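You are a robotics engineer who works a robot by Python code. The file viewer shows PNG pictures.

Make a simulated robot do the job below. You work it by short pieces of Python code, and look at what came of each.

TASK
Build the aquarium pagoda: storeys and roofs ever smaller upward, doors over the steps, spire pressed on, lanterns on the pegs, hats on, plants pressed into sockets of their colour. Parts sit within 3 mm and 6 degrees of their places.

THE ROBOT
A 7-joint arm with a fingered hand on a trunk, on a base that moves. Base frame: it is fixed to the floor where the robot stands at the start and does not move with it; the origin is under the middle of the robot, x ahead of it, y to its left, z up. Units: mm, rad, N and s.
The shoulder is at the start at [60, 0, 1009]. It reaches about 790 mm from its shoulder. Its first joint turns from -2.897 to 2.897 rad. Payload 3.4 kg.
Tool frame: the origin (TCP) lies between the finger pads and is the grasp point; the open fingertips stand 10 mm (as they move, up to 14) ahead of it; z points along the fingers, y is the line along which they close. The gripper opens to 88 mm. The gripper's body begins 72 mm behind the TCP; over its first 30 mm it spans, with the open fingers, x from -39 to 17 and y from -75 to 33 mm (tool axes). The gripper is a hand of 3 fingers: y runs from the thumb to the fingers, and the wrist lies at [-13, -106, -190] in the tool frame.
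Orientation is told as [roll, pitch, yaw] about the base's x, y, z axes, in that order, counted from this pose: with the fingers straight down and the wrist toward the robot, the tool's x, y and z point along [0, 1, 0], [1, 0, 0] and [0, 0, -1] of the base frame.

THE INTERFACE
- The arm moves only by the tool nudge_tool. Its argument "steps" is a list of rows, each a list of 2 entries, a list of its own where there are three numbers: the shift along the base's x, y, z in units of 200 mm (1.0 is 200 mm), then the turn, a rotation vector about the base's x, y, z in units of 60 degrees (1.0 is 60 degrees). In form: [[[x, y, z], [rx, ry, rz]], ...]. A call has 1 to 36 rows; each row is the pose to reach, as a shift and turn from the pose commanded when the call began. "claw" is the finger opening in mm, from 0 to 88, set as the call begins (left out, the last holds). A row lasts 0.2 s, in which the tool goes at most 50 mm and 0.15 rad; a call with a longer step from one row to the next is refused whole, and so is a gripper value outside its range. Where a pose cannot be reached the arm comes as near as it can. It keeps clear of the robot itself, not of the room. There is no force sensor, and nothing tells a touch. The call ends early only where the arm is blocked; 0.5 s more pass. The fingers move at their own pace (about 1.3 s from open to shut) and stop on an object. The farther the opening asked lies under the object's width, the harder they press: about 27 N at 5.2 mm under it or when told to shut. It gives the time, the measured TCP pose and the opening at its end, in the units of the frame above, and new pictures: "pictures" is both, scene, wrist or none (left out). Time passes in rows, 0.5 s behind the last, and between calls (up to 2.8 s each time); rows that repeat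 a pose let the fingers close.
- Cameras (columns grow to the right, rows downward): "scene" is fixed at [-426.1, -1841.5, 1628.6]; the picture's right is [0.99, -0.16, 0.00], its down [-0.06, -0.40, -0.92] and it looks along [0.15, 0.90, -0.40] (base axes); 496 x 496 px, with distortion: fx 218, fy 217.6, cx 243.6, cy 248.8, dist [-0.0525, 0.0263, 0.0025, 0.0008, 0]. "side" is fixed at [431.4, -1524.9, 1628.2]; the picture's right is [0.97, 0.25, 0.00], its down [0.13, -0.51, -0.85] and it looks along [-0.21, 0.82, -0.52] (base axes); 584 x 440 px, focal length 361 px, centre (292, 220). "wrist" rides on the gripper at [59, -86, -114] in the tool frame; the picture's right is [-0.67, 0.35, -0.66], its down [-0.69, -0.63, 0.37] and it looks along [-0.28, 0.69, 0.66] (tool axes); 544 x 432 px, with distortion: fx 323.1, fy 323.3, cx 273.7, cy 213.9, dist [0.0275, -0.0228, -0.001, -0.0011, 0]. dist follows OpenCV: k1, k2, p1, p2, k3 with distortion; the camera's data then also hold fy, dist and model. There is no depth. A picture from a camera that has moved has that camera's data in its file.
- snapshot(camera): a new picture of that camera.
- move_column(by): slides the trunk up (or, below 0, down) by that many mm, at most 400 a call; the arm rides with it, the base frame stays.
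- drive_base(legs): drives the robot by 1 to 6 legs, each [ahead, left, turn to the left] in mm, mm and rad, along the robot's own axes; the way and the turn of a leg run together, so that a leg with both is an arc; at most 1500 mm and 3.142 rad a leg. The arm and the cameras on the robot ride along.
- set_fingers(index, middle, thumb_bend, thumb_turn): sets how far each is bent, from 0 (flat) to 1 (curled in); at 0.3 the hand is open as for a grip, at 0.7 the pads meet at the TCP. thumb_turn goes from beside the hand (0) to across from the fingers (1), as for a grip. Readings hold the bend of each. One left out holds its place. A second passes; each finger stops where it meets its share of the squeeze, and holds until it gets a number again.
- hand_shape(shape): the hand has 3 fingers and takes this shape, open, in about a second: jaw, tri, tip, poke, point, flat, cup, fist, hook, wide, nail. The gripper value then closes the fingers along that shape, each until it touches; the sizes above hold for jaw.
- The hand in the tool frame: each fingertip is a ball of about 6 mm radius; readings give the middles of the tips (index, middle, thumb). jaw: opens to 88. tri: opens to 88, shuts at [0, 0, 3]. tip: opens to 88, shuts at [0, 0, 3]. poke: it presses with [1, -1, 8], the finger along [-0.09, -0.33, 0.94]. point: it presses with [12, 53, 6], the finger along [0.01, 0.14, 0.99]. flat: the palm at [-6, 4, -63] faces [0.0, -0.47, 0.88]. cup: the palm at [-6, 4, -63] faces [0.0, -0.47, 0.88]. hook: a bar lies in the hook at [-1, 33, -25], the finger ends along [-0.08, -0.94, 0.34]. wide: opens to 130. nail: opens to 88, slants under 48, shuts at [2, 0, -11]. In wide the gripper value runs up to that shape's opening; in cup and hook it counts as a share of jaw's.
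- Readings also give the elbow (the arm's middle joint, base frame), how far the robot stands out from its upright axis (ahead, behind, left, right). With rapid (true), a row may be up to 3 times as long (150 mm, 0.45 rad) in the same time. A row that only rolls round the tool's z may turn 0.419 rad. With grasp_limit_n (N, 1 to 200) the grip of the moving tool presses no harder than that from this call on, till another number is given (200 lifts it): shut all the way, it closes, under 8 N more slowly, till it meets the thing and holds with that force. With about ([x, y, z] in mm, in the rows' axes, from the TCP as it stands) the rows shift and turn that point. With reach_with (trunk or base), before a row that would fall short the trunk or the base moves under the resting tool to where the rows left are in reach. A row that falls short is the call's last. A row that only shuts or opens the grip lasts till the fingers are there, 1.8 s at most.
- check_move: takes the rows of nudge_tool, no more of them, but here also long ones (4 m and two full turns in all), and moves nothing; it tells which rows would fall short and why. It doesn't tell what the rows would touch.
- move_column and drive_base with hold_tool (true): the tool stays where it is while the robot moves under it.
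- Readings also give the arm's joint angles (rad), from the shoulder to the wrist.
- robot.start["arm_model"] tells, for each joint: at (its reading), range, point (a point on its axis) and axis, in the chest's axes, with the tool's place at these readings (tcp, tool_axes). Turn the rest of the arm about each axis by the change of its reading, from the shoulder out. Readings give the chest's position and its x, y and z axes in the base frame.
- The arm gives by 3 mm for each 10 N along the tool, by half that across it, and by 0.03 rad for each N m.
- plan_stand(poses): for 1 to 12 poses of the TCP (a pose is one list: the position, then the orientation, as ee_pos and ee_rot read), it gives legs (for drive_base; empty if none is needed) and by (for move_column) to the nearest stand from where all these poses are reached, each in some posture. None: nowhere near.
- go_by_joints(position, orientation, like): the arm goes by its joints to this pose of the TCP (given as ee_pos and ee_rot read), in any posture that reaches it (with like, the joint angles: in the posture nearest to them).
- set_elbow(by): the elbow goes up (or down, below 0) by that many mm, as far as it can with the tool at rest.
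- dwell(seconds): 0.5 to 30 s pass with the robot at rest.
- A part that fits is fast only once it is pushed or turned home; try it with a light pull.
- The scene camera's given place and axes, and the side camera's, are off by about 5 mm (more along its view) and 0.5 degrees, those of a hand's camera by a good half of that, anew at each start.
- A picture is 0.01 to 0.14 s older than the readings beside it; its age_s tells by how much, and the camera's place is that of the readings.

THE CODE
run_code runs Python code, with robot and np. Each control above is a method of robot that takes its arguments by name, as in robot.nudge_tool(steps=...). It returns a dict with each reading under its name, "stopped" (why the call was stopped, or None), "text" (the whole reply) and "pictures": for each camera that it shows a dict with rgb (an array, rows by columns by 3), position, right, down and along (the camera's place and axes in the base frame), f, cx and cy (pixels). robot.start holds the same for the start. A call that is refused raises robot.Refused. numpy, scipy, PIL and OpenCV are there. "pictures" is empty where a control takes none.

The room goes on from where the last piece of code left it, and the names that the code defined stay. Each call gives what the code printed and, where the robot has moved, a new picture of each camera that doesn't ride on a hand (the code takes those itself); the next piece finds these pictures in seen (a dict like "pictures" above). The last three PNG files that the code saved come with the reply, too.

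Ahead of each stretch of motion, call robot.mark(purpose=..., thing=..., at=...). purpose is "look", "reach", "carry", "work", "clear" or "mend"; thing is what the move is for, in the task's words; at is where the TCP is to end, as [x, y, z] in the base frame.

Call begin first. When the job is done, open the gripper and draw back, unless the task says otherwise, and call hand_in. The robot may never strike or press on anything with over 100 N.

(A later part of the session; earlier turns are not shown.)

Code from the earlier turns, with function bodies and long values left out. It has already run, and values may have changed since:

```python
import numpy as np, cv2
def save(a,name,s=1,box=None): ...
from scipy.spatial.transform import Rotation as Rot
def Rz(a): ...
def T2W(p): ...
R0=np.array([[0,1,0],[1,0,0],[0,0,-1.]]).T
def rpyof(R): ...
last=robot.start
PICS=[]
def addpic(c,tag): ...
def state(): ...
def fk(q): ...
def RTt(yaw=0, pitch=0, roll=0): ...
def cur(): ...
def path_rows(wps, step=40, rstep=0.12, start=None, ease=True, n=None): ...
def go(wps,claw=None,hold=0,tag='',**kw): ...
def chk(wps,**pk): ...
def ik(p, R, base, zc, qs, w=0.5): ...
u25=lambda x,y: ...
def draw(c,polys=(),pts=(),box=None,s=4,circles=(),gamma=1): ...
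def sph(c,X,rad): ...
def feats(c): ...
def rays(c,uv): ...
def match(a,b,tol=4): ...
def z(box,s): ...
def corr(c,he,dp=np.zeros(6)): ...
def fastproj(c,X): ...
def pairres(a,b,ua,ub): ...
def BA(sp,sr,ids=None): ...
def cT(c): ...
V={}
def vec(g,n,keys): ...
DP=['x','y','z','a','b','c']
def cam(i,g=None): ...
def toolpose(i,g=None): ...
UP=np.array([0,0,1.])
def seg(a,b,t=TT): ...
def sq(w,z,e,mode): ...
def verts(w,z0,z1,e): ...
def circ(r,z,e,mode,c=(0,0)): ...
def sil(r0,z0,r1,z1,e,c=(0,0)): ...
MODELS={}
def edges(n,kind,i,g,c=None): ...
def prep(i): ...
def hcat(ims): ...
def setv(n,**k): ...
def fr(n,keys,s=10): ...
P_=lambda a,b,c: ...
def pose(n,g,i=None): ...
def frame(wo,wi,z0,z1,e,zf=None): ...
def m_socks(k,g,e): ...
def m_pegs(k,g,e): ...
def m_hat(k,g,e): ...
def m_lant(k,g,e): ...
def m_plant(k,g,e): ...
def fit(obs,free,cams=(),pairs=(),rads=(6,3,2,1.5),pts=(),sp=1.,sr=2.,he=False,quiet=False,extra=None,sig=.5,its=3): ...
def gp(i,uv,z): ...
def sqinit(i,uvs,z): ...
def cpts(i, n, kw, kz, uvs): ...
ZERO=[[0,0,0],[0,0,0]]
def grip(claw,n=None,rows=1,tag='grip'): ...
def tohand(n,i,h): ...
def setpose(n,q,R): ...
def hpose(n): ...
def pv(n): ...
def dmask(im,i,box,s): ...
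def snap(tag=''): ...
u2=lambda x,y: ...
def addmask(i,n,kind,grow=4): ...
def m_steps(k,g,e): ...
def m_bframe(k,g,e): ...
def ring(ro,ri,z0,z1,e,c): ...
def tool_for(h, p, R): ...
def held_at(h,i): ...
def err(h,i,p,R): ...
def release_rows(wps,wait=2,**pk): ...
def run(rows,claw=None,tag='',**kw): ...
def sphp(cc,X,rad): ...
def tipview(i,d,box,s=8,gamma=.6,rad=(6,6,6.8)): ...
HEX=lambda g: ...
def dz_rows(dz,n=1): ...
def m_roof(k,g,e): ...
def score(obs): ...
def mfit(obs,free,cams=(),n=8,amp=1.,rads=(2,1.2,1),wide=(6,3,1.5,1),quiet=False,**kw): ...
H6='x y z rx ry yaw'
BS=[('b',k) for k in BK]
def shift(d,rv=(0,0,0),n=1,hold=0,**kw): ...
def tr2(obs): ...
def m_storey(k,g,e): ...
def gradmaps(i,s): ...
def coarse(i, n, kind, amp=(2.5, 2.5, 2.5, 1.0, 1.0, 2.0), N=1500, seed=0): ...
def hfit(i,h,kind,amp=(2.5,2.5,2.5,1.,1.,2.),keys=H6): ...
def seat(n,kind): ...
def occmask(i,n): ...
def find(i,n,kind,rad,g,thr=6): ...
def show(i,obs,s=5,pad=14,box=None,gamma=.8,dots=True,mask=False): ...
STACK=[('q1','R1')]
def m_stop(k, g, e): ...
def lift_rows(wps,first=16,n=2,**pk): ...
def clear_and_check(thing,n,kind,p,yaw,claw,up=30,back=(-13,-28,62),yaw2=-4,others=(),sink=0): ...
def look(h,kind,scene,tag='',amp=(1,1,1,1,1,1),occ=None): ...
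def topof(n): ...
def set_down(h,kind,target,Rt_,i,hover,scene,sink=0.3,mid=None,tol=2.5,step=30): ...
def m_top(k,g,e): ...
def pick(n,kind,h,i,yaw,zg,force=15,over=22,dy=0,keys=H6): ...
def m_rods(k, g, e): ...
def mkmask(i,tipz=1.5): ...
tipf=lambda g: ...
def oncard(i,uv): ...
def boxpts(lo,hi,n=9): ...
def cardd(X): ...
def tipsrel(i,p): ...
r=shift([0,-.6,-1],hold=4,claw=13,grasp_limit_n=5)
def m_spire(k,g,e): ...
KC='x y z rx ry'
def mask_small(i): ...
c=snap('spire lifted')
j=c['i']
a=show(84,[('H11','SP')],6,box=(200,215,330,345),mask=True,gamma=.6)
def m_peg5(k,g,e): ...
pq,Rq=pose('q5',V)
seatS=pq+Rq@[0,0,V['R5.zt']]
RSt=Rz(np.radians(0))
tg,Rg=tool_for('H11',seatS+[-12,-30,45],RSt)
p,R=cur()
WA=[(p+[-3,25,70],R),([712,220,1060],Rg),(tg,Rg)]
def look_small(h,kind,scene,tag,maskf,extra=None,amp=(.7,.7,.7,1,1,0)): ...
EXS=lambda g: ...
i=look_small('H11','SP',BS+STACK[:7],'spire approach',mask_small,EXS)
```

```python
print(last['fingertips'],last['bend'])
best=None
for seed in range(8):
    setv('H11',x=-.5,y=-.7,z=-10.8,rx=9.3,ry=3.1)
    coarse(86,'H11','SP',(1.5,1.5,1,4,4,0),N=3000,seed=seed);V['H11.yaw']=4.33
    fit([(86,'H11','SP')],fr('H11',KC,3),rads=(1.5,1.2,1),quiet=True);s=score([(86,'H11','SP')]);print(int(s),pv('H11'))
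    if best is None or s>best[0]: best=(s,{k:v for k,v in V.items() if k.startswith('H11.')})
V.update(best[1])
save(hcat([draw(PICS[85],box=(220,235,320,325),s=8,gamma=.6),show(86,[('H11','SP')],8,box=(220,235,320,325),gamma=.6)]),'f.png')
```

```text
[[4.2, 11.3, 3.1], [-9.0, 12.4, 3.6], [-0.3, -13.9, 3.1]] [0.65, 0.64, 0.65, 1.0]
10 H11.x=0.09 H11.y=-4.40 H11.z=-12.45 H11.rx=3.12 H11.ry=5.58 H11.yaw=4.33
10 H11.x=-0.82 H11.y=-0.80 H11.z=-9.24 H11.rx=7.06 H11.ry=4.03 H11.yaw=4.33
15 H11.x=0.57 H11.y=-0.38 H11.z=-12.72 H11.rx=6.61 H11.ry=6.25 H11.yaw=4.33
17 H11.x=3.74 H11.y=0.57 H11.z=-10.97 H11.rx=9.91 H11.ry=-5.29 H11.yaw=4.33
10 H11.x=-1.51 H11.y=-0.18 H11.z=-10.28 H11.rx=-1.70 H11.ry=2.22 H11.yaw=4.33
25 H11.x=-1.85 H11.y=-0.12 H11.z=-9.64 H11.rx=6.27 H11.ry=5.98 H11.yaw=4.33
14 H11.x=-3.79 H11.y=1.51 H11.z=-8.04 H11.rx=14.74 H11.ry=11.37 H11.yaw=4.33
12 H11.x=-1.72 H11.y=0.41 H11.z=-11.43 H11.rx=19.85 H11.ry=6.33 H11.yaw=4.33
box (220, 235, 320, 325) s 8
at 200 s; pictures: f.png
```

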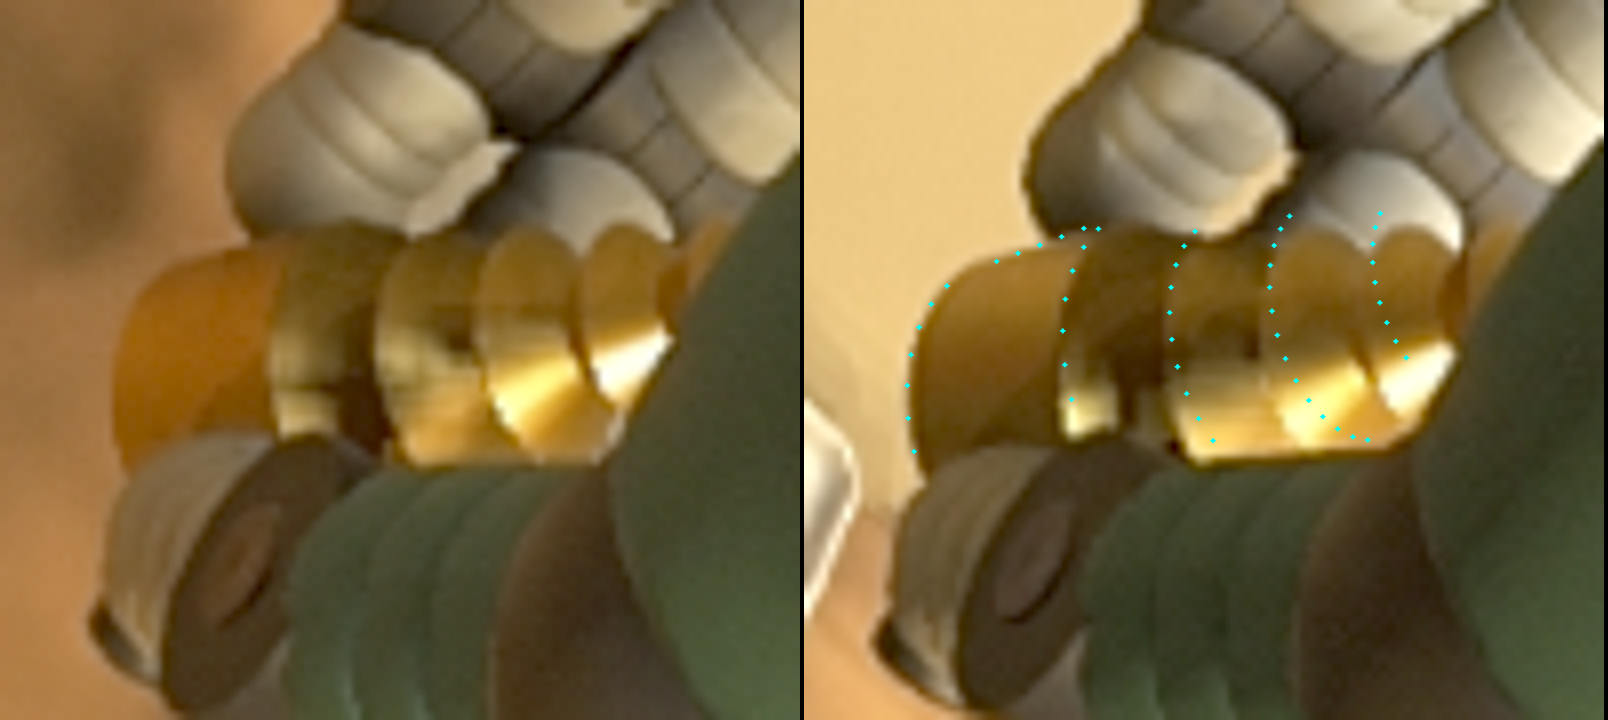

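```python
def pivot_scan(i,h,kind,piv,zp,rxs,rys,dz=(0,),top=4,extra=None):
    out=[]
    for rx in rxs:
        for ry in rys:
            for d in dz:
                R=Rot.from_rotvec(np.radians([rx,ry,0])).as_matrix();q=np.array(piv)-R@[0,0,zp+d]
                setv(h,x=q[0],y=q[1],z=q[2],rx=rx,ry=ry);out.append((score([(i,h,kind)]),q,rx,ry))
    out.sort(key=lambda o:-o[0]);res=[]
    for s,q,rx,ry in out[:top]:
        setv(h,x=q[0],y=q[1],z=q[2],rx=rx,ry=ry);fit([(i,h,kind)],fr(h,KC,1.5),rads=(1.2,1,1),quiet=True,extra=extra)
        res.append((score([(i,h,kind)]),{k:v for k,v in V.items() if k.startswith(h+'.')}));print(int(s),int(res[-1][0]),pv(h))
    V.update(max(res,key=lambda r:r[0])[1])
R85=Rot.from_rotvec(np.radians([9.32,3.13,0])).as_matrix();piv=np.array([-.44,-.68,-10.82])+R85@[0,0,7.5];print(piv)
pivot_scan(86,'H11','SP',piv,7.5,np.arange(2,12,1.),np.arange(-5,6,1.),dz=(-.4,0,.4),extra=EXS)
save(show(86,[('H11','SP')],10,box=(220,235,320,325),gamma=.6),'f.png')
```

```text
[-0.  -1.9 -3.4]
34 39 H11.x=-0.14 H11.y=-0.69 H11.z=-11.28 H11.rx=7.64 H11.ry=0.75 H11.yaw=4.33
32 39 H11.x=-0.13 H11.y=-0.69 H11.z=-11.24 H11.rx=7.63 H11.ry=0.64 H11.yaw=4.33
31 39 H11.x=-0.12 H11.y=-0.69 H11.z=-11.29 H11.rx=7.69 H11.ry=0.69 H11.yaw=4.33
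27 40 H11.x=-0.18 H11.y=-0.69 H11.z=-11.27 H11.rx=7.66 H11.ry=0.91 H11.yaw=4.33
box (220, 235, 320, 325) s 10
at 200 s; pictures: f.png
```

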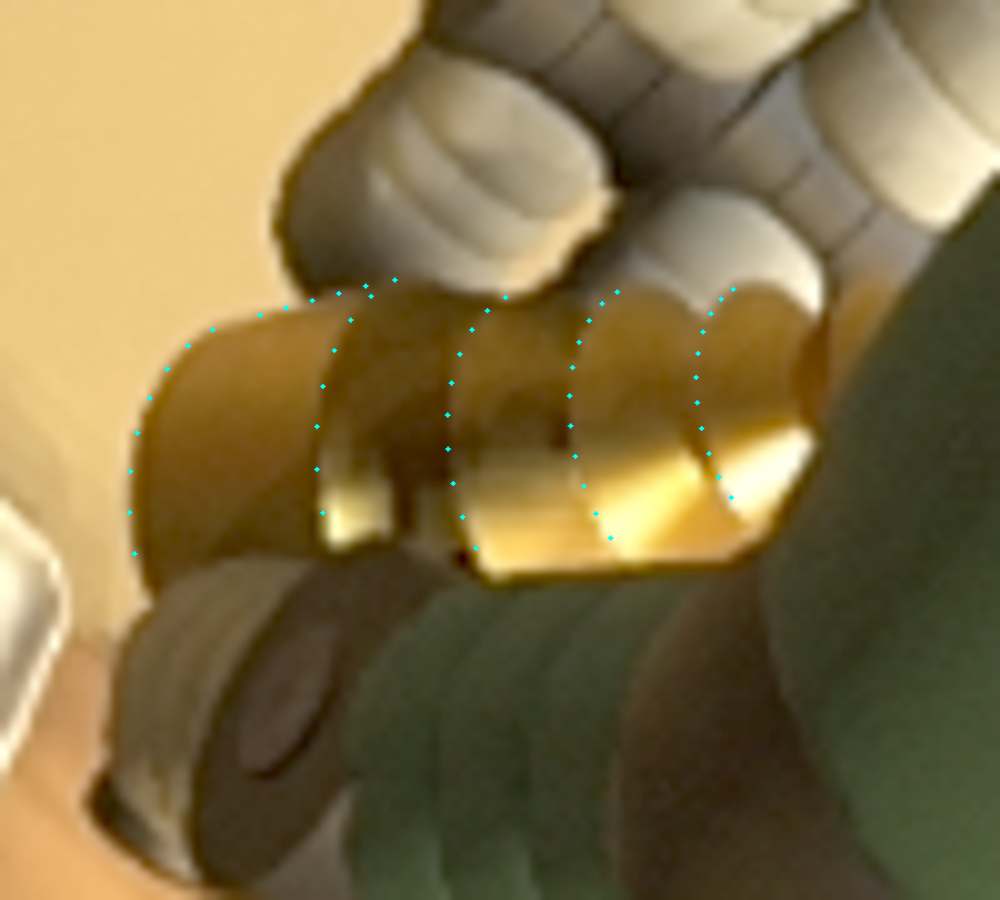

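```python
fit([(j,n,k) for j in(78,86) for n,k in BS+STACK[:7]]+[(78,'q5','PG'),(86,'q5','PG')],fr('q5',H6,1),cams=[78,86],rads=(1.2,1),quiet=True);print(pv('q5'))
pq,Rq=pose('q5',V);seatS=pq+Rq@[0,0,V['R5.zt']];pegtop=pq+Rq@[0,0,V['R5.zt']+10]
def tool_for_round(h,p,yaw,axis=UP):
    # round part: its axis along `axis`, the hand at the given yaw
    q,Rq=hpose(h);a=Rq[:,2];ax=np.cross(a,UP);Rh=Rz(np.radians(yaw))@Rot.from_rotvec(ax/np.linalg.norm(ax)*np.arcsin(np.linalg.norm(ax))).as_matrix()
    ax=np.cross(UP,axis);Rh=Rot.from_rotvec(ax).as_matrix()@Rh
    return np.array(p)-Rh@q,Rh@R0
tg,Rg=tool_for_round('H11',pegtop+[0,0,5],-4)
d=toolpose(86)[0]-tg
go([(tg+d*[.22,.22,.5],Rg),(tg,Rg)],start=toolpose(86),step=20)
def look_round(h,kind,scene,tag,maskf,zp,extra=None):
    c=snap(tag);i=c['i'];maskf(i)
    q,R=hpose(h);piv=q+R@[0,0,zp];rx,ry=V[h+'.rx'],V[h+'.ry']
    pivot_scan(i,h,kind,piv,zp,rx+np.arange(-3,3.1,1.5),ry+np.arange(-3,3.1,1.5),dz=(-.4,0,.4),top=2,extra=extra)
    addmask(i,h,kind,5)
    for n,k in STACK: addmask(i,n,k,6)
    if scene: mfit([(i,n,k) for n,k in scene],{},cams=[i],n=4)
    return i
def errr(h,i,p):
    q,Rq=held_at(h,i);print('held - target',q-p,'lean',np.degrees(Rq[:2,2]),'cam corr',vec(V,'c%d'%i,DP))
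i=look_round('H11','SP',BS+STACK[:7],'spire hover',mask_small,7.5,EXS);errr('H11',i,pegtop)
save(show(i,[('H11','SP'),('q5','PG'),('q5','R5x')],8,box=(170,225,320,345),gamma=.6),'f.png')
```

```text
q5.x=729.50 q5.y=410.35 q5.z=1023.05 q5.yaw=-4.87 q5.rx=0.46 q5.ry=0.45
t 201.7 tcpT [ 728.9  412.6 1073.6] rpyT(deg) [-7.7 -1.  -3.7] gap 11.9 baseT [235.8 451.7] -0.1 q [-1.412, 0.597, -1.918, 1.78, 0.806, 0.953, -0.616] elbowT [ 348.8  579.1 1228.9] chest z 1006.3
["joints allow a turn about the tool's z of: [2.094, -1.745]"]
pic 87
25 39 H11.x=-0.02 H11.y=-1.08 H11.z=-11.32 H11.rx=3.73 H11.ry=0.60 H11.yaw=4.33
25 39 H11.x=-0.00 H11.y=-1.07 H11.z=-11.23 H11.rx=3.64 H11.ry=0.41 H11.yaw=4.33
scores [205 205 146 152 205 134] c87.x=1.06 c87.y=-0.89 c87.z=-0.75 c87.a=-0.54 c87.b=2.98 c87.c=0.29
held - target [ 0.5 -1.   5.2] lean [-0.2  4.1] cam corr [ 1.1 -0.9 -0.8 -0.5  3.   0.3]
box (170, 225, 320, 345) s 8
at 202 s; pictures: scene, side, f.png
```

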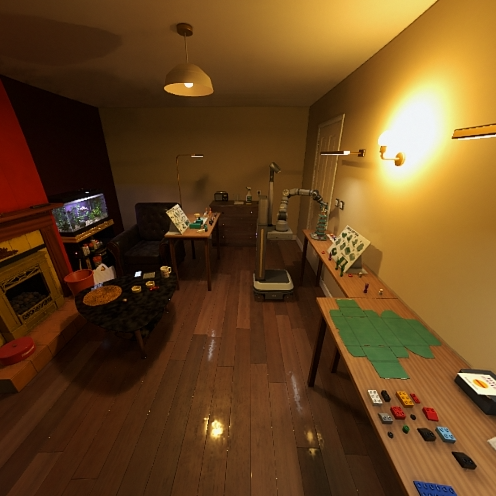

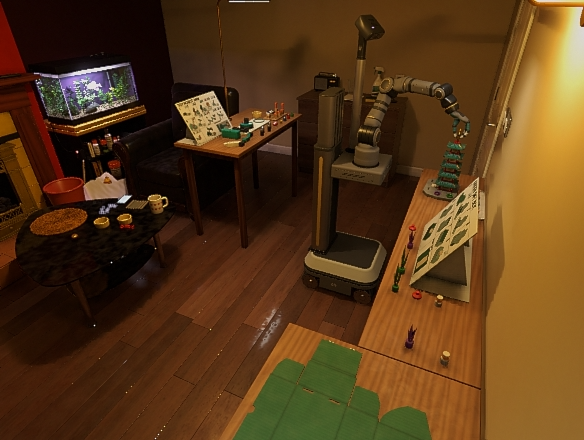

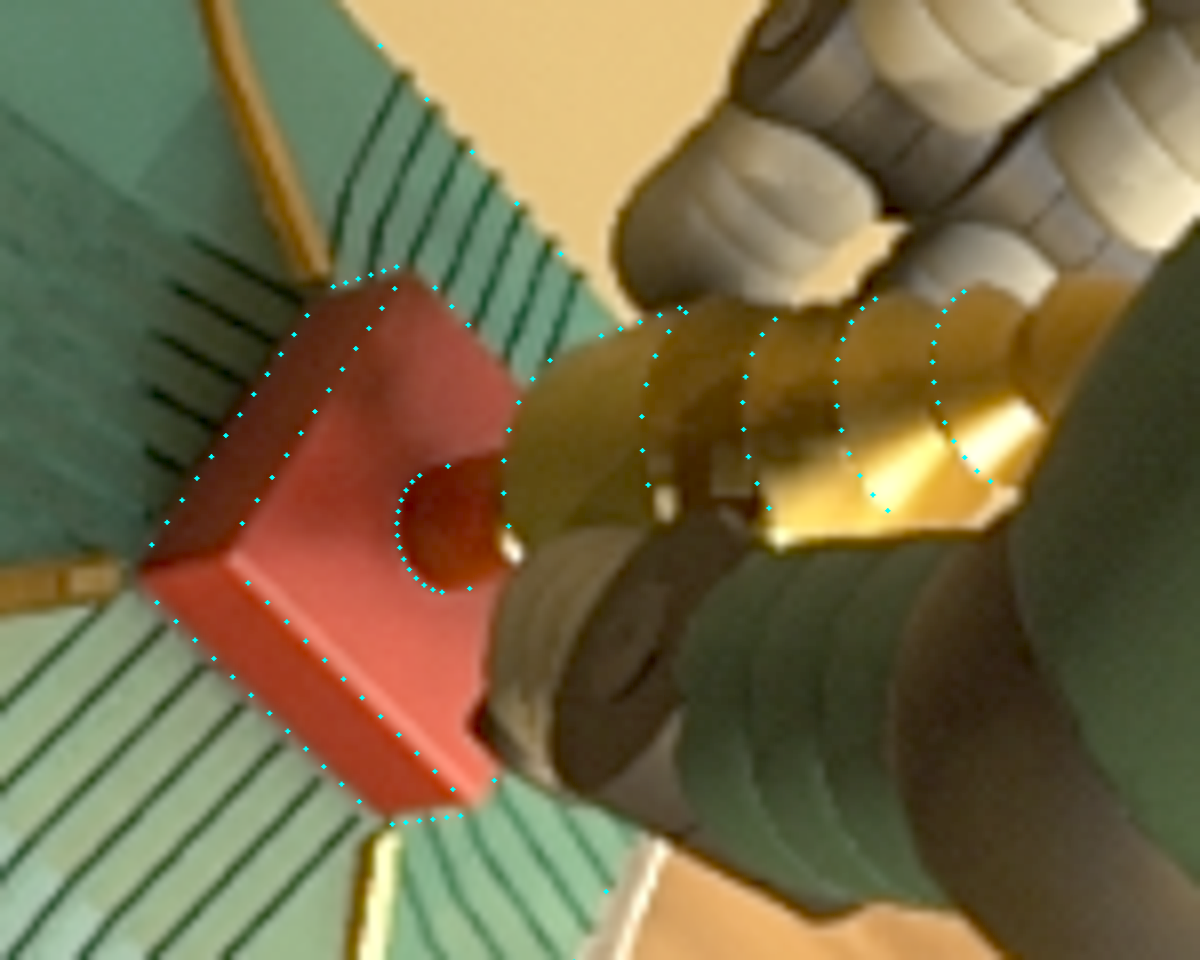

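```python
V['H11.rx']-=.8
tg,Rg=tool_for_round('H11',pegtop+[0,0,-5],-4)
robot.mark(purpose='work',thing='spire',at=T2W(tg-[0,0,5]).tolist())
go([(tg+[0,0,8],Rg),(tg,Rg)],start=toolpose(87),n=4)
i=look_round('H11','SP',BS+STACK[1:7],'spire half',mask_small,7.5,EXS);errr('H11',i,seatS)
q5old=pv('q5');hfit(i,'q5','R5x',(.5,.5,.5,1,1,1));print(q5old,last['fingertips'])
save(show(i,[('H11','SP'),('q5','R5x')],8,box=(170,225,320,345),gamma=.6),'f.png')
```

```text
t 203.1 tcpT [ 727.3  412.7 1064. ] rpyT(deg) [-2.7 -0.6 -3.8] gap 12.5 baseT [235.8 451.7] -0.1 q [-1.407, 0.543, -1.902, 1.812, 0.838, 0.944, -0.628] elbowT [ 345.   570.6 1236.3] chest z 1006.3
["joints allow a turn about the tool's z of: [2.094, -1.745]"]
pic 88
30 37 H11.x=-0.06 H11.y=-0.70 H11.z=-10.52 H11.rx=4.91 H11.ry=1.98 H11.yaw=4.33
27 37 H11.x=-0.11 H11.y=-0.69 H11.z=-10.40 H11.rx=4.79 H11.ry=1.89 H11.yaw=4.33
scores [ 93 126 116 111 126 126] c88.x=1.89 c88.y=-1.34 c88.z=-0.69 c88.a=-1.09 c88.b=3.68 c88.c=0.35
held - target [-0.9  0.5  5.1] lean [ 1.3 -2. ] cam corr [ 1.9 -1.3 -0.7 -1.1  3.7  0.3]
q5 scores [92, 92, 92, 92] q5.x=729.54 q5.y=410.02 q5.z=1022.67 q5.yaw=-4.99 q5.rx=0.33 q5.ry=0.38
q5.x=729.50 q5.y=410.35 q5.z=1023.05 q5.yaw=-4.87 q5.rx=0.46 q5.ry=0.45 [[4.6, 9.5, 3.4], [-10.7, 11.3, 2.7], [0.2, -13.4, 2.2]]
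box (170, 225, 320, 345) s 8
at 203 s; pictures: scene, side, f.png
```

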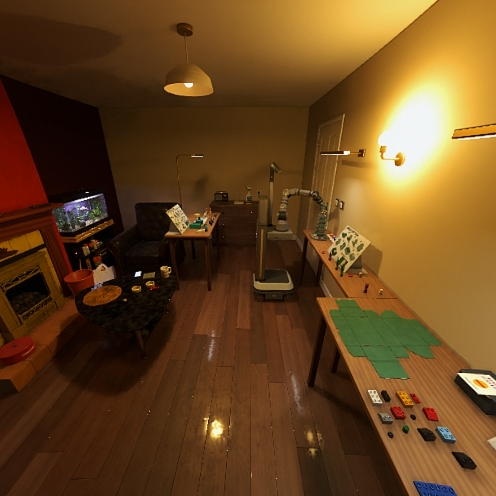

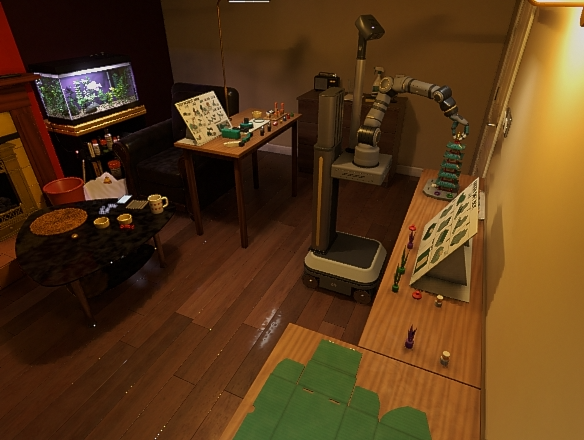

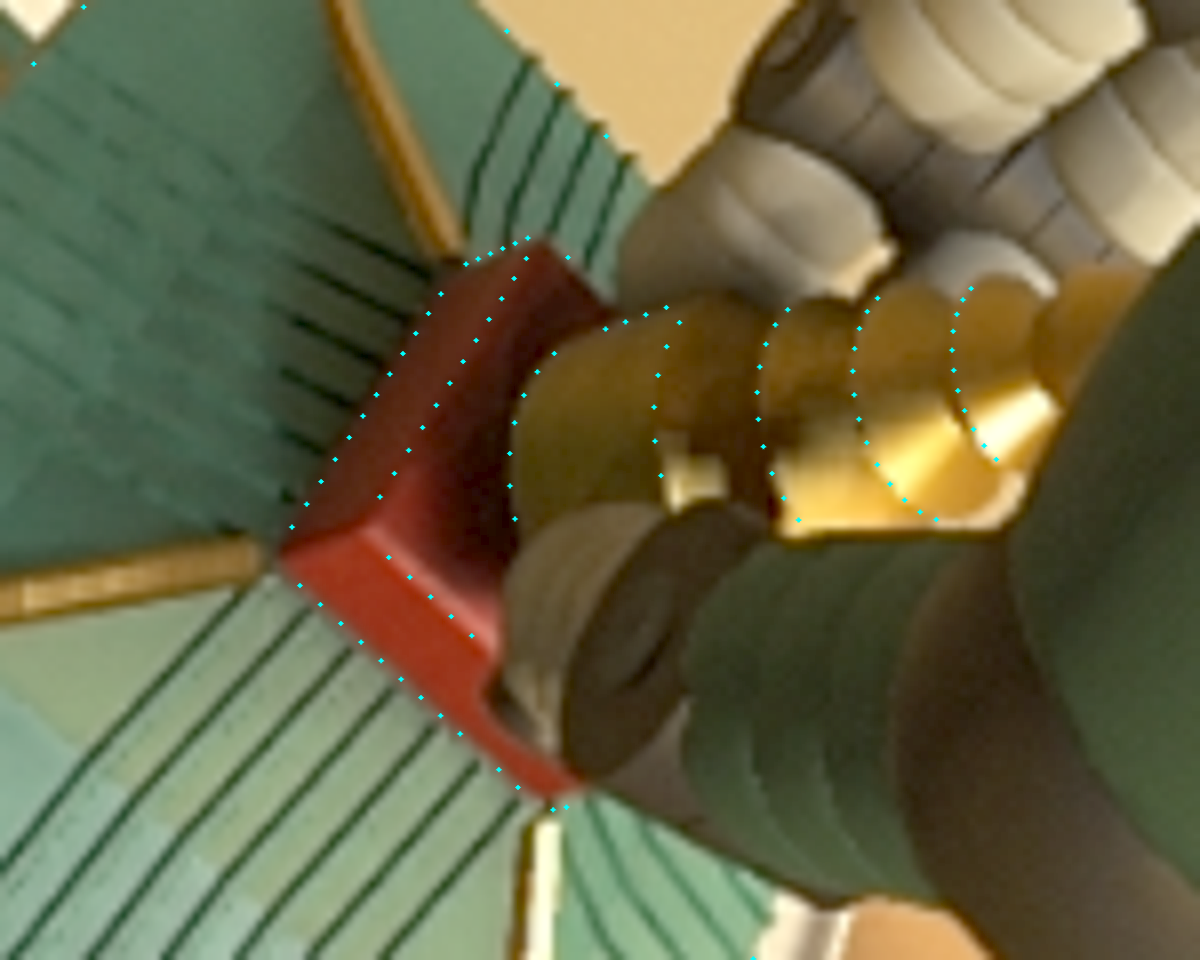

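```python
shift([.6,-.4,-5.6],n=2)
i=look_round('H11','SP',BS+STACK[1:7],'spire down',mask_small,7.5,EXS);errr('H11',i,seatS)
hfit(i,'q5','R5x',(.5,.5,.5,1,1,1));print(last['fingertips'],toolpose(i)[0]-toolpose(88)[0])
save(show(i,[('H11','SP'),('q5','R5x')],8,box=(170,225,320,345),gamma=.6),'f.png')
```

```text
t 204.0 tcpT [ 728.8  411.4 1059.7] rpyT(deg) [-2.7 -0.6 -3.8] gap 13.0 baseT [235.8 451.7] -0.1 q [-1.403, 0.541, -1.89, 1.824, 0.841, 0.929, -0.635] elbowT [ 345.7  565.5 1236.7] chest z 1006.3
pic 89
24 35 H11.x=-0.09 H11.y=-0.68 H11.z=-9.15 H11.rx=3.39 H11.ry=1.70 H11.yaw=4.33
19 34 H11.x=-0.08 H11.y=-0.73 H11.z=-9.31 H11.rx=3.47 H11.ry=1.96 H11.yaw=4.33
scores [116 127 113 113 127 127] c89.x=1.51 c89.y=-0.52 c89.z=0.27 c89.a=-0.17 c89.b=2.98 c89.c=0.02
held - target [-0.4  0.1  1.2] lean [ 1.1 -0.6] cam corr [ 1.5 -0.5  0.3 -0.2  3.   0. ]
q5 scores [88, 88, 87, 87] q5.x=729.47 q5.y=410.08 q5.z=1022.64 q5.yaw=-4.98 q5.rx=0.37 q5.ry=0.47
[[5.1, 11.0, 2.8], [-9.3, 12.3, 2.4], [-0.9, -14.2, 2.1]] [ 0.5 -0.5 -5.1]
box (170, 225, 320, 345) s 8
at 204 s; pictures: scene, side, f.png
```

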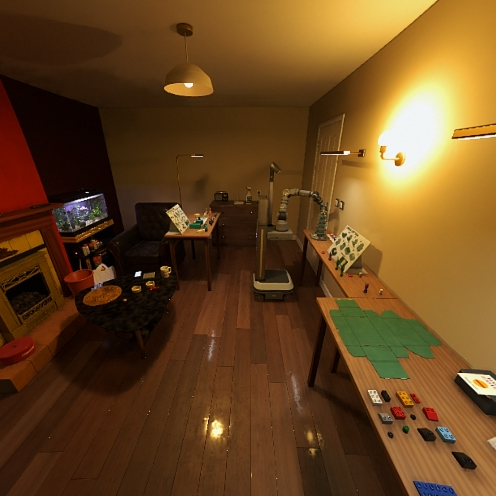

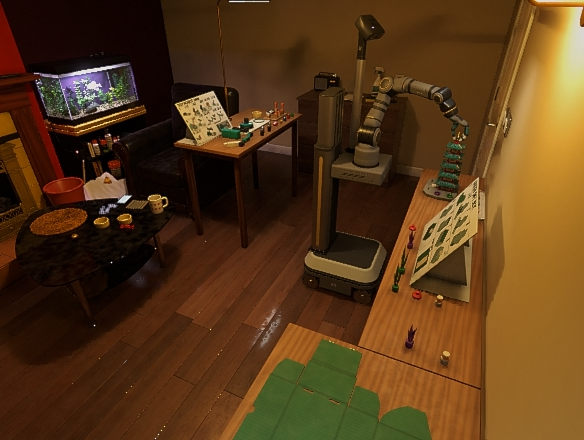

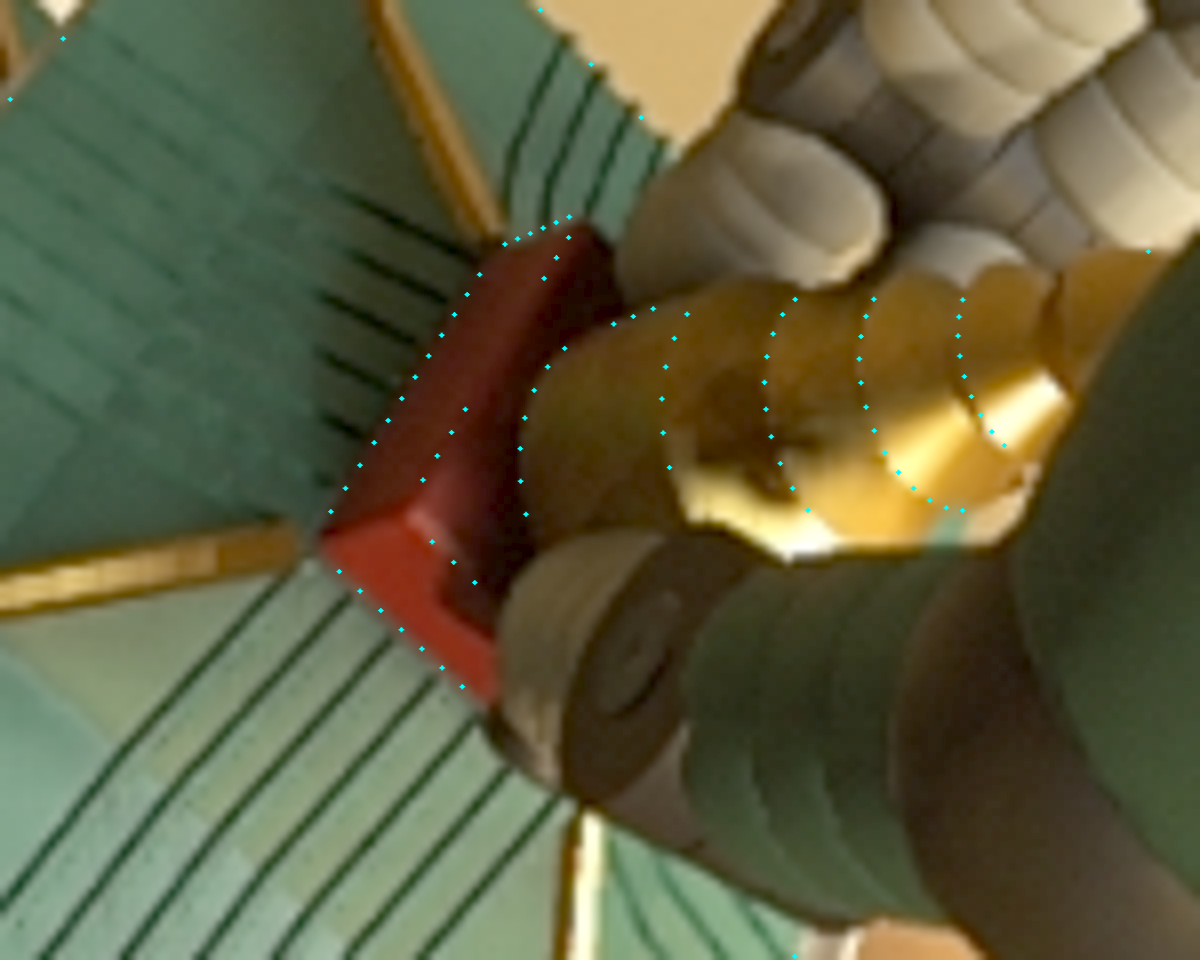

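```python
import inspect
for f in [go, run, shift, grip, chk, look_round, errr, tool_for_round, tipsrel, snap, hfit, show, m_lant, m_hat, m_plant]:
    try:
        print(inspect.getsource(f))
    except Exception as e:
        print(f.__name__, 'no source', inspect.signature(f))
print(state())
```

```text
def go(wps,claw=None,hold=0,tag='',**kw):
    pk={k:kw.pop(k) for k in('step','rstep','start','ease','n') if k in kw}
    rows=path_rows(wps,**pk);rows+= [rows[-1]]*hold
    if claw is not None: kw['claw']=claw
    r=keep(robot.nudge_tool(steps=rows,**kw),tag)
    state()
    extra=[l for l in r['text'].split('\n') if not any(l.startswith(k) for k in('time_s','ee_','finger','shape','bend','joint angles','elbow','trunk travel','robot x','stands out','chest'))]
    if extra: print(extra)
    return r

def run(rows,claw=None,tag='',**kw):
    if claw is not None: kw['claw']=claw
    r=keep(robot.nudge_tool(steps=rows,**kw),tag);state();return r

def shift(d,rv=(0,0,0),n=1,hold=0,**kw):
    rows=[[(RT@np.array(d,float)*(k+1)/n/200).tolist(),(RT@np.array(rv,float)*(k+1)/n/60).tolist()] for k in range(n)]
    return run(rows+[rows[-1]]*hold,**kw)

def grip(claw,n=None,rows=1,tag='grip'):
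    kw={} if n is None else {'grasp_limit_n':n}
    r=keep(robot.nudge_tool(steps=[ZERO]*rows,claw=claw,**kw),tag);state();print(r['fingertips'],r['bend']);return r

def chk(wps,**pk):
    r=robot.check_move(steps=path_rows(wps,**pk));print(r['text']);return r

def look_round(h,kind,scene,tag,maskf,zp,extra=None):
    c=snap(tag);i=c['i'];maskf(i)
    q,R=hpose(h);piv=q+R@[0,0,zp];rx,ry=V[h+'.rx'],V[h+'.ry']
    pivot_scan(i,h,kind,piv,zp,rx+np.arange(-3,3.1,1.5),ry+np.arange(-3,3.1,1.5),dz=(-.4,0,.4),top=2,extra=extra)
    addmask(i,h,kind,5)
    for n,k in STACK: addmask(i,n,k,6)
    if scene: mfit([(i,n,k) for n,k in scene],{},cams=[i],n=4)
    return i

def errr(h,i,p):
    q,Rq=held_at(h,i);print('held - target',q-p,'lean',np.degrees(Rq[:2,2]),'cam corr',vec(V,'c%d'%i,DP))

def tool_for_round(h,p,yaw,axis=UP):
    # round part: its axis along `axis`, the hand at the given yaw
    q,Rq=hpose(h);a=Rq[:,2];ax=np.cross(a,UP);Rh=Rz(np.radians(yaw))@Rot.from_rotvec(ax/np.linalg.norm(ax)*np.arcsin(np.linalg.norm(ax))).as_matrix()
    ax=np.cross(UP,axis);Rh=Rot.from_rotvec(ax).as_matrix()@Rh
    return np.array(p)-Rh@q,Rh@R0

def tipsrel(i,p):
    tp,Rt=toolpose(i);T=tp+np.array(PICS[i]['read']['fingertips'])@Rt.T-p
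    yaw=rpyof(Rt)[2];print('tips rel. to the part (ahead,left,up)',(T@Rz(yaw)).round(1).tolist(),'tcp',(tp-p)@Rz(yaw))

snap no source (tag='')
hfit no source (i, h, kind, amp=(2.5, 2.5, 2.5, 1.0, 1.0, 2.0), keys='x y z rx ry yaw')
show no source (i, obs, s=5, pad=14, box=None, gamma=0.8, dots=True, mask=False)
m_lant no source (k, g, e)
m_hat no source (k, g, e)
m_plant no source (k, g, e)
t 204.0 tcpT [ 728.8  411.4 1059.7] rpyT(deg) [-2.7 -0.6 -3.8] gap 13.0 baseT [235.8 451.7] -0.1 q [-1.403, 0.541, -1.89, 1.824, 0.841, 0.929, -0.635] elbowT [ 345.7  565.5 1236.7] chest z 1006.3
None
at 204 s; pictures: none, as the robot has not moved
```

```python
c=snap('pre-press');i=c['i'];print(i)
im=draw(c,s=2)
save(im,'a.png',1)
for k in sorted(V):
    if k.startswith(('SP.','H11.','q5.','L.','HAT.','PL.')): print(k,round(V[k],2),end='; ')
print()
print(seatS,pegtop,EXS)
print(c['read']['fingertips'],c['read']['bend'])
print(list(MODELS.keys()))
import types
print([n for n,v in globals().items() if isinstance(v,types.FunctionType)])
```

```text
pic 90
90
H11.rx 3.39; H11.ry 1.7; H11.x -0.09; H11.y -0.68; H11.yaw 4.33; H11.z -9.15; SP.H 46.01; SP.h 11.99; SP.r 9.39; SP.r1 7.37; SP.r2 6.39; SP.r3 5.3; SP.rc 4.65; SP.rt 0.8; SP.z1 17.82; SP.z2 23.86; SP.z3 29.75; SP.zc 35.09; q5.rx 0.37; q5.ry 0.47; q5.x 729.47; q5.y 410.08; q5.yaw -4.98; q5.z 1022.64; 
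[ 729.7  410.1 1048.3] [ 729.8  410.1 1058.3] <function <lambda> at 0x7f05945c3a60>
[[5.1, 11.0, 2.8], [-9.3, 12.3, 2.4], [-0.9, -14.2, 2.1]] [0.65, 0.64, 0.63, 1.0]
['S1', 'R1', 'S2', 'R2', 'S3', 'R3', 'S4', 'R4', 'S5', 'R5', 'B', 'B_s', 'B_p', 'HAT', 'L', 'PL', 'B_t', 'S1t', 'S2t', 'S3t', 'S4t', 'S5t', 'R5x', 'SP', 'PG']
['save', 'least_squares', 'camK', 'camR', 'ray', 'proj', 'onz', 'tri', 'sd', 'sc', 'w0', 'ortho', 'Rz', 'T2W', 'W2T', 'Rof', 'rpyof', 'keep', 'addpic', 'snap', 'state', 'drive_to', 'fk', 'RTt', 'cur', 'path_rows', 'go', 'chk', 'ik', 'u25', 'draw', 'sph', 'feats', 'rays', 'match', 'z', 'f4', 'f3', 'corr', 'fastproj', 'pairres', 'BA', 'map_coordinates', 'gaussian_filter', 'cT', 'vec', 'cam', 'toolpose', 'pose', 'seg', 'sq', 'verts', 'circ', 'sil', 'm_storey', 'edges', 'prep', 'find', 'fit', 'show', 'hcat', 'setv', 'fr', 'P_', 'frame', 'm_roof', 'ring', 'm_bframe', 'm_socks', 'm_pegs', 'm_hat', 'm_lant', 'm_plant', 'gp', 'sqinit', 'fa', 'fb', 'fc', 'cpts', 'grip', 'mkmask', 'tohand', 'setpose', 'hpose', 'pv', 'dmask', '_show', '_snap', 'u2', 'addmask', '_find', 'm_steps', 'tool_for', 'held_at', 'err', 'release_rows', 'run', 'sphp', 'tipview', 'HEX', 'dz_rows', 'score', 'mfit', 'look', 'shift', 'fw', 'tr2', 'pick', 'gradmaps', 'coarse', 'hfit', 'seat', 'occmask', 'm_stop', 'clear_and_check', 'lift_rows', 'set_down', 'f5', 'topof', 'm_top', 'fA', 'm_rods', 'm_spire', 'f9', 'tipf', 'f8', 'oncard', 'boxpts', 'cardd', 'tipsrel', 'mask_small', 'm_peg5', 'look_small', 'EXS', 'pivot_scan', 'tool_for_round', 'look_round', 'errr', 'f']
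at 204 s; pictures: a.png
```

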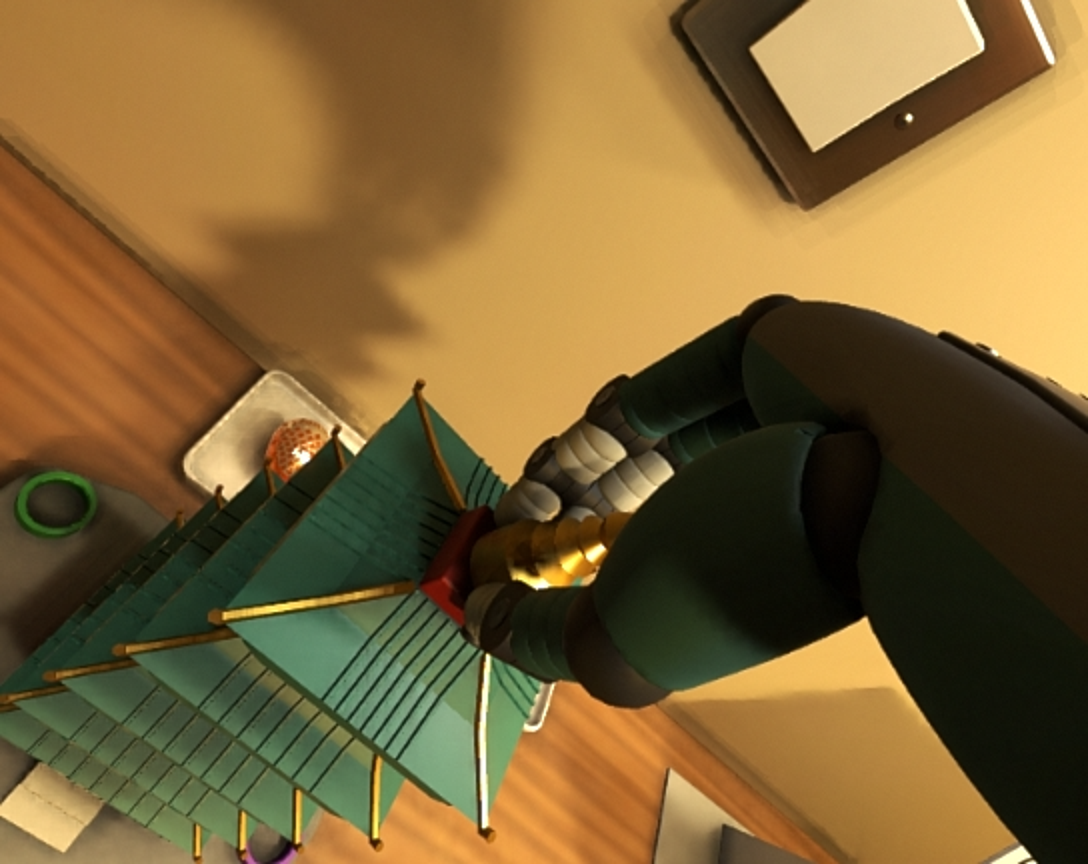

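```python
ims=[draw(PICS[k],box=(200,235,330,335),s=5,gamma=0.6) for k in (88,89,90)]
save(hcat(ims),'a.png',1)
for k in (86,87,88,89,90):
    print(k,PICS[k].get('tag'),PICS[k]['read']['ee_pos'],PICS[k]['read']['fingertips'])
```

```text
86 spire approach [774.3, 247.5, 1105.6] [[4.2, 11.3, 3.1], [-9.0, 12.4, 3.6], [-0.3, -13.9, 3.1]]
87 spire hover [790.4, 277.0, 1073.6] [[5.6, 11.4, 3.9], [-9.1, 13.5, 2.8], [-0.3, -13.9, 3.1]]
88 spire half [788.9, 277.4, 1064.0] [[4.6, 9.5, 3.4], [-10.7, 11.3, 2.7], [0.2, -13.4, 2.2]]
89 spire down [790.1, 275.8, 1059.7] [[5.1, 11.0, 2.8], [-9.3, 12.3, 2.4], [-0.9, -14.2, 2.1]]
90 pre-press [790.1, 275.8, 1059.7] [[5.1, 11.0, 2.8], [-9.3, 12.3, 2.4], [-0.9, -14.2, 2.1]]
at 204 s; pictures: a.png
```

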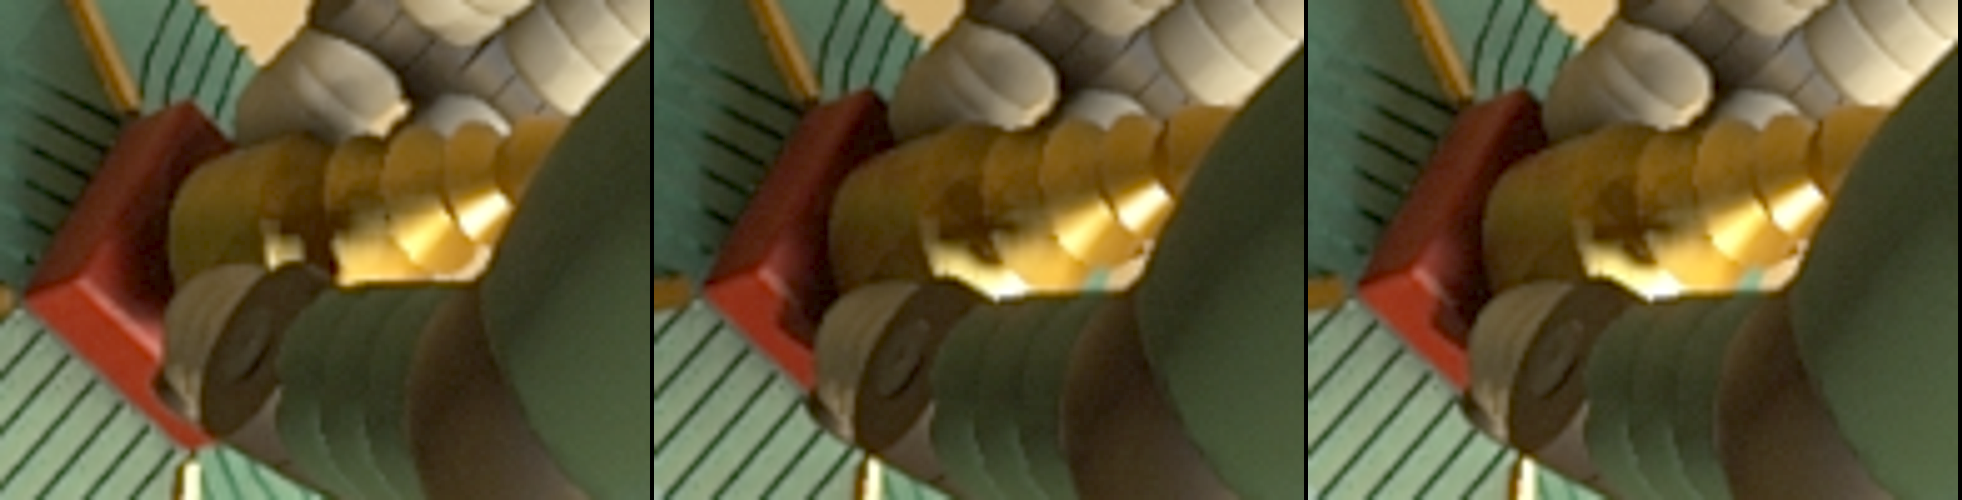

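```python
p,R=cur()
robot.mark(purpose='work',thing='spire',at=T2W(p+[0,0,1.0]).tolist())
rows=[ZERO,[[0,0,1.5/200],[0,0,0]],[[0,0,4.5/200],[0,0,0]],[[0,0,6.5/200],[0,0,0]]]
r=run(rows,claw=26)
c=snap('spire free');i=c['i'];print(r['fingertips'])
save(hcat([draw(PICS[k],box=(190,225,340,345),s=5,gamma=0.6) for k in (90,i)]),'a.png',1)
```

```text
t 206.1 tcpT [ 727.7  411.7 1065. ] rpyT(deg) [-2.7 -0.6 -3.8] gap 25.4 baseT [235.8 451.7] -0.1 q [-1.401, 0.541, -1.897, 1.805, 0.834, 0.946, -0.625] elbowT [ 348.2  569.2 1238. ] chest z 1006.3
pic 91
[[5.4, 19.3, 2.8], [-8.3, 19.6, 3.3], [0.0, -19.9, 2.8]]
at 206 s; pictures: scene, side, a.png
```

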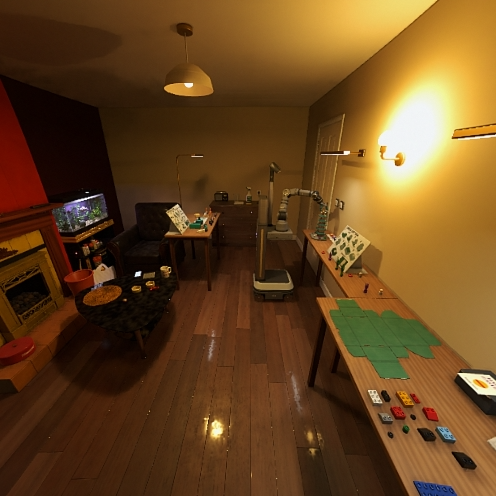

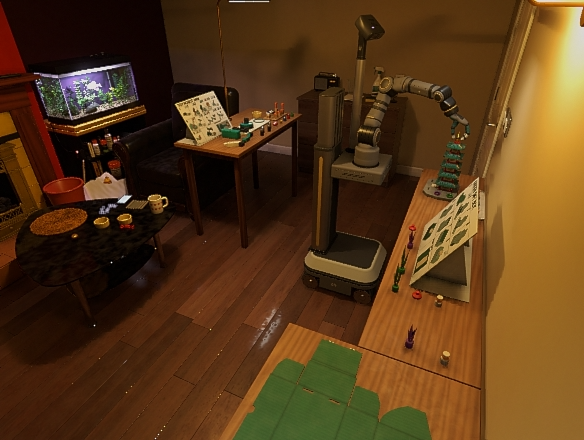

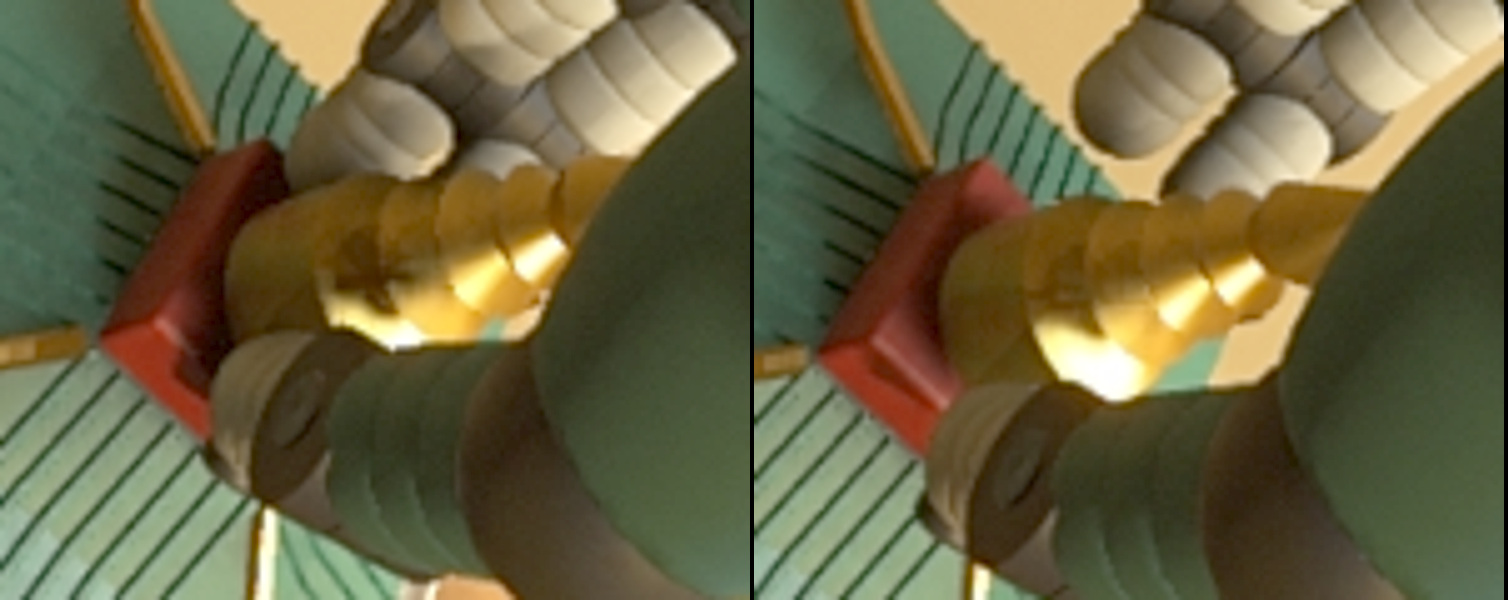

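```python
i=91
m=np.zeros((432,544),'u1')
cv2.fillPoly(m,[np.array([(222,325),(226,308),(236,300),(262,303),(291,302),(297,275),(312,258),(330,240),(544,200),(544,432),(330,360),(275,360),(229,340)],'i4')],255)
cv2.fillPoly(m,[np.array([(252,258),(252,240),(270,215),(380,140),(544,200),(330,240),(310,258),(300,260),(272,264)],'i4')],255)
PICS[i]['mask']=m
setv('S',x=729.4,y=410.2,z=1049.3,yaw=0,rx=0,ry=0)
addmask(i,'S','SP',5)
for n,k in STACK: addmask(i,n,k,6)
mfit([(i,'q5','R5'),(i,'q5','R5x'),(i,'q4','R4'),(i,'q3','R3')],{},cams=[i],n=4)
print(vec(V,'c%d'%i,DP))
try:
    coarse(i,'S','SP',amp=(1.5,1.5,2,1.5,1.5,0))
except Exception as e: print(e)
fit([(i,'S','SP')],fr('S',KC,3),rads=(1.5,1.2,1))
print(pv('S'),pv('q5'))
save(show(i,[(i,'S','SP'),(i,'q5','R5x'),(i,'q5','R5')],s=7,box=(190,225,340,345)),'a.png',1)
tipsrel(i,pose('S',V)[0])
print({k:round(v,2) for k,v in V.items() if k.startswith(('R5.','R5x.','PG.'))})
```

```text
scores [154 178  91  99 176 151] c91.x=0.78 c91.y=-1.34 c91.z=-1.58 c91.a=-1.45 c91.b=2.37 c91.c=0.04
[ 0.8 -1.3 -1.6 -1.5  2.4  0. ]
S.x=731.59(0.8) S.y=410.82(0.7) S.z=1050.37(1.5) S.rx=0.29(0.9) S.ry=2.74(1.1)
91:S:23/0.40
S.band=9.06 S.post=4.56 S.x=731.59 S.y=410.82 S.z=1050.37 S.yaw=0.00 S.rx=0.29 S.ry=2.74 q5.x=729.47 q5.y=410.08 q5.z=1022.64 q5.yaw=-4.98 q5.rx=0.37 q5.ry=0.47
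Traceback (most recent call last):
  File "code109", line 16, in <module>
    save(show(i,[(i,'S','SP'),(i,'q5','R5x'),(i,'q5','R5')],s=7,box=(190,225,340,345)),'a.png',1)
         ~~~~^^^^^^^^^^^^^^^^^^^^^^^^^^^^^^^^^^^^^^^^^^^^^^^^^^^^^^^^^^^^^^^^^^^^^^^^^
ValueError: too many values to unpack (expected 2)
at 206 s; pictures: none, as the robot has not moved
```

```python
for k in 'x y z yaw rx ry'.split(): V['sp3.'+k]=V.pop('S.'+k)
PICS[i]['occ']['sp3']=PICS[i]['occ'].pop('S')
save(show(i,[('sp3','SP'),('q5','R5x'),('q5','R5')],s=7,box=(190,225,340,345)),'a.png',1)
save(show(i,[('q5','R5x'),('q5','R5'),('q4','R4'),('q3','R3'),('q2','R2')],s=4,box=(0,180,300,432)),'b.png',1)
for k in range(86,92): print(k,vec(V,'c%d'%k,DP))
print({k:round(v,2) for k,v in V.items() if k.startswith(('R5.','R5x.','PG.'))})
```

```text
box (190, 225, 340, 345) s 7
box (0, 180, 300, 432) s 4
86 [ 0.4  0.2  0.2 -1.8  2.5 -1.3]
87 [ 1.1 -0.9 -0.8 -0.5  3.   0.3]
88 [ 1.9 -1.3 -0.7 -1.1  3.7  0.3]
89 [ 1.5 -0.5  0.3 -0.2  3.   0. ]
Traceback (most recent call last):
  File "code110", line 5, in <module>
    for k in range(86,92): print(k,vec(V,'c%d'%k,DP))
                                   ~~~^^^^^^^^^^^^^^
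KeyError: 'c90.x'
at 206 s; pictures: a.png, b.png
```

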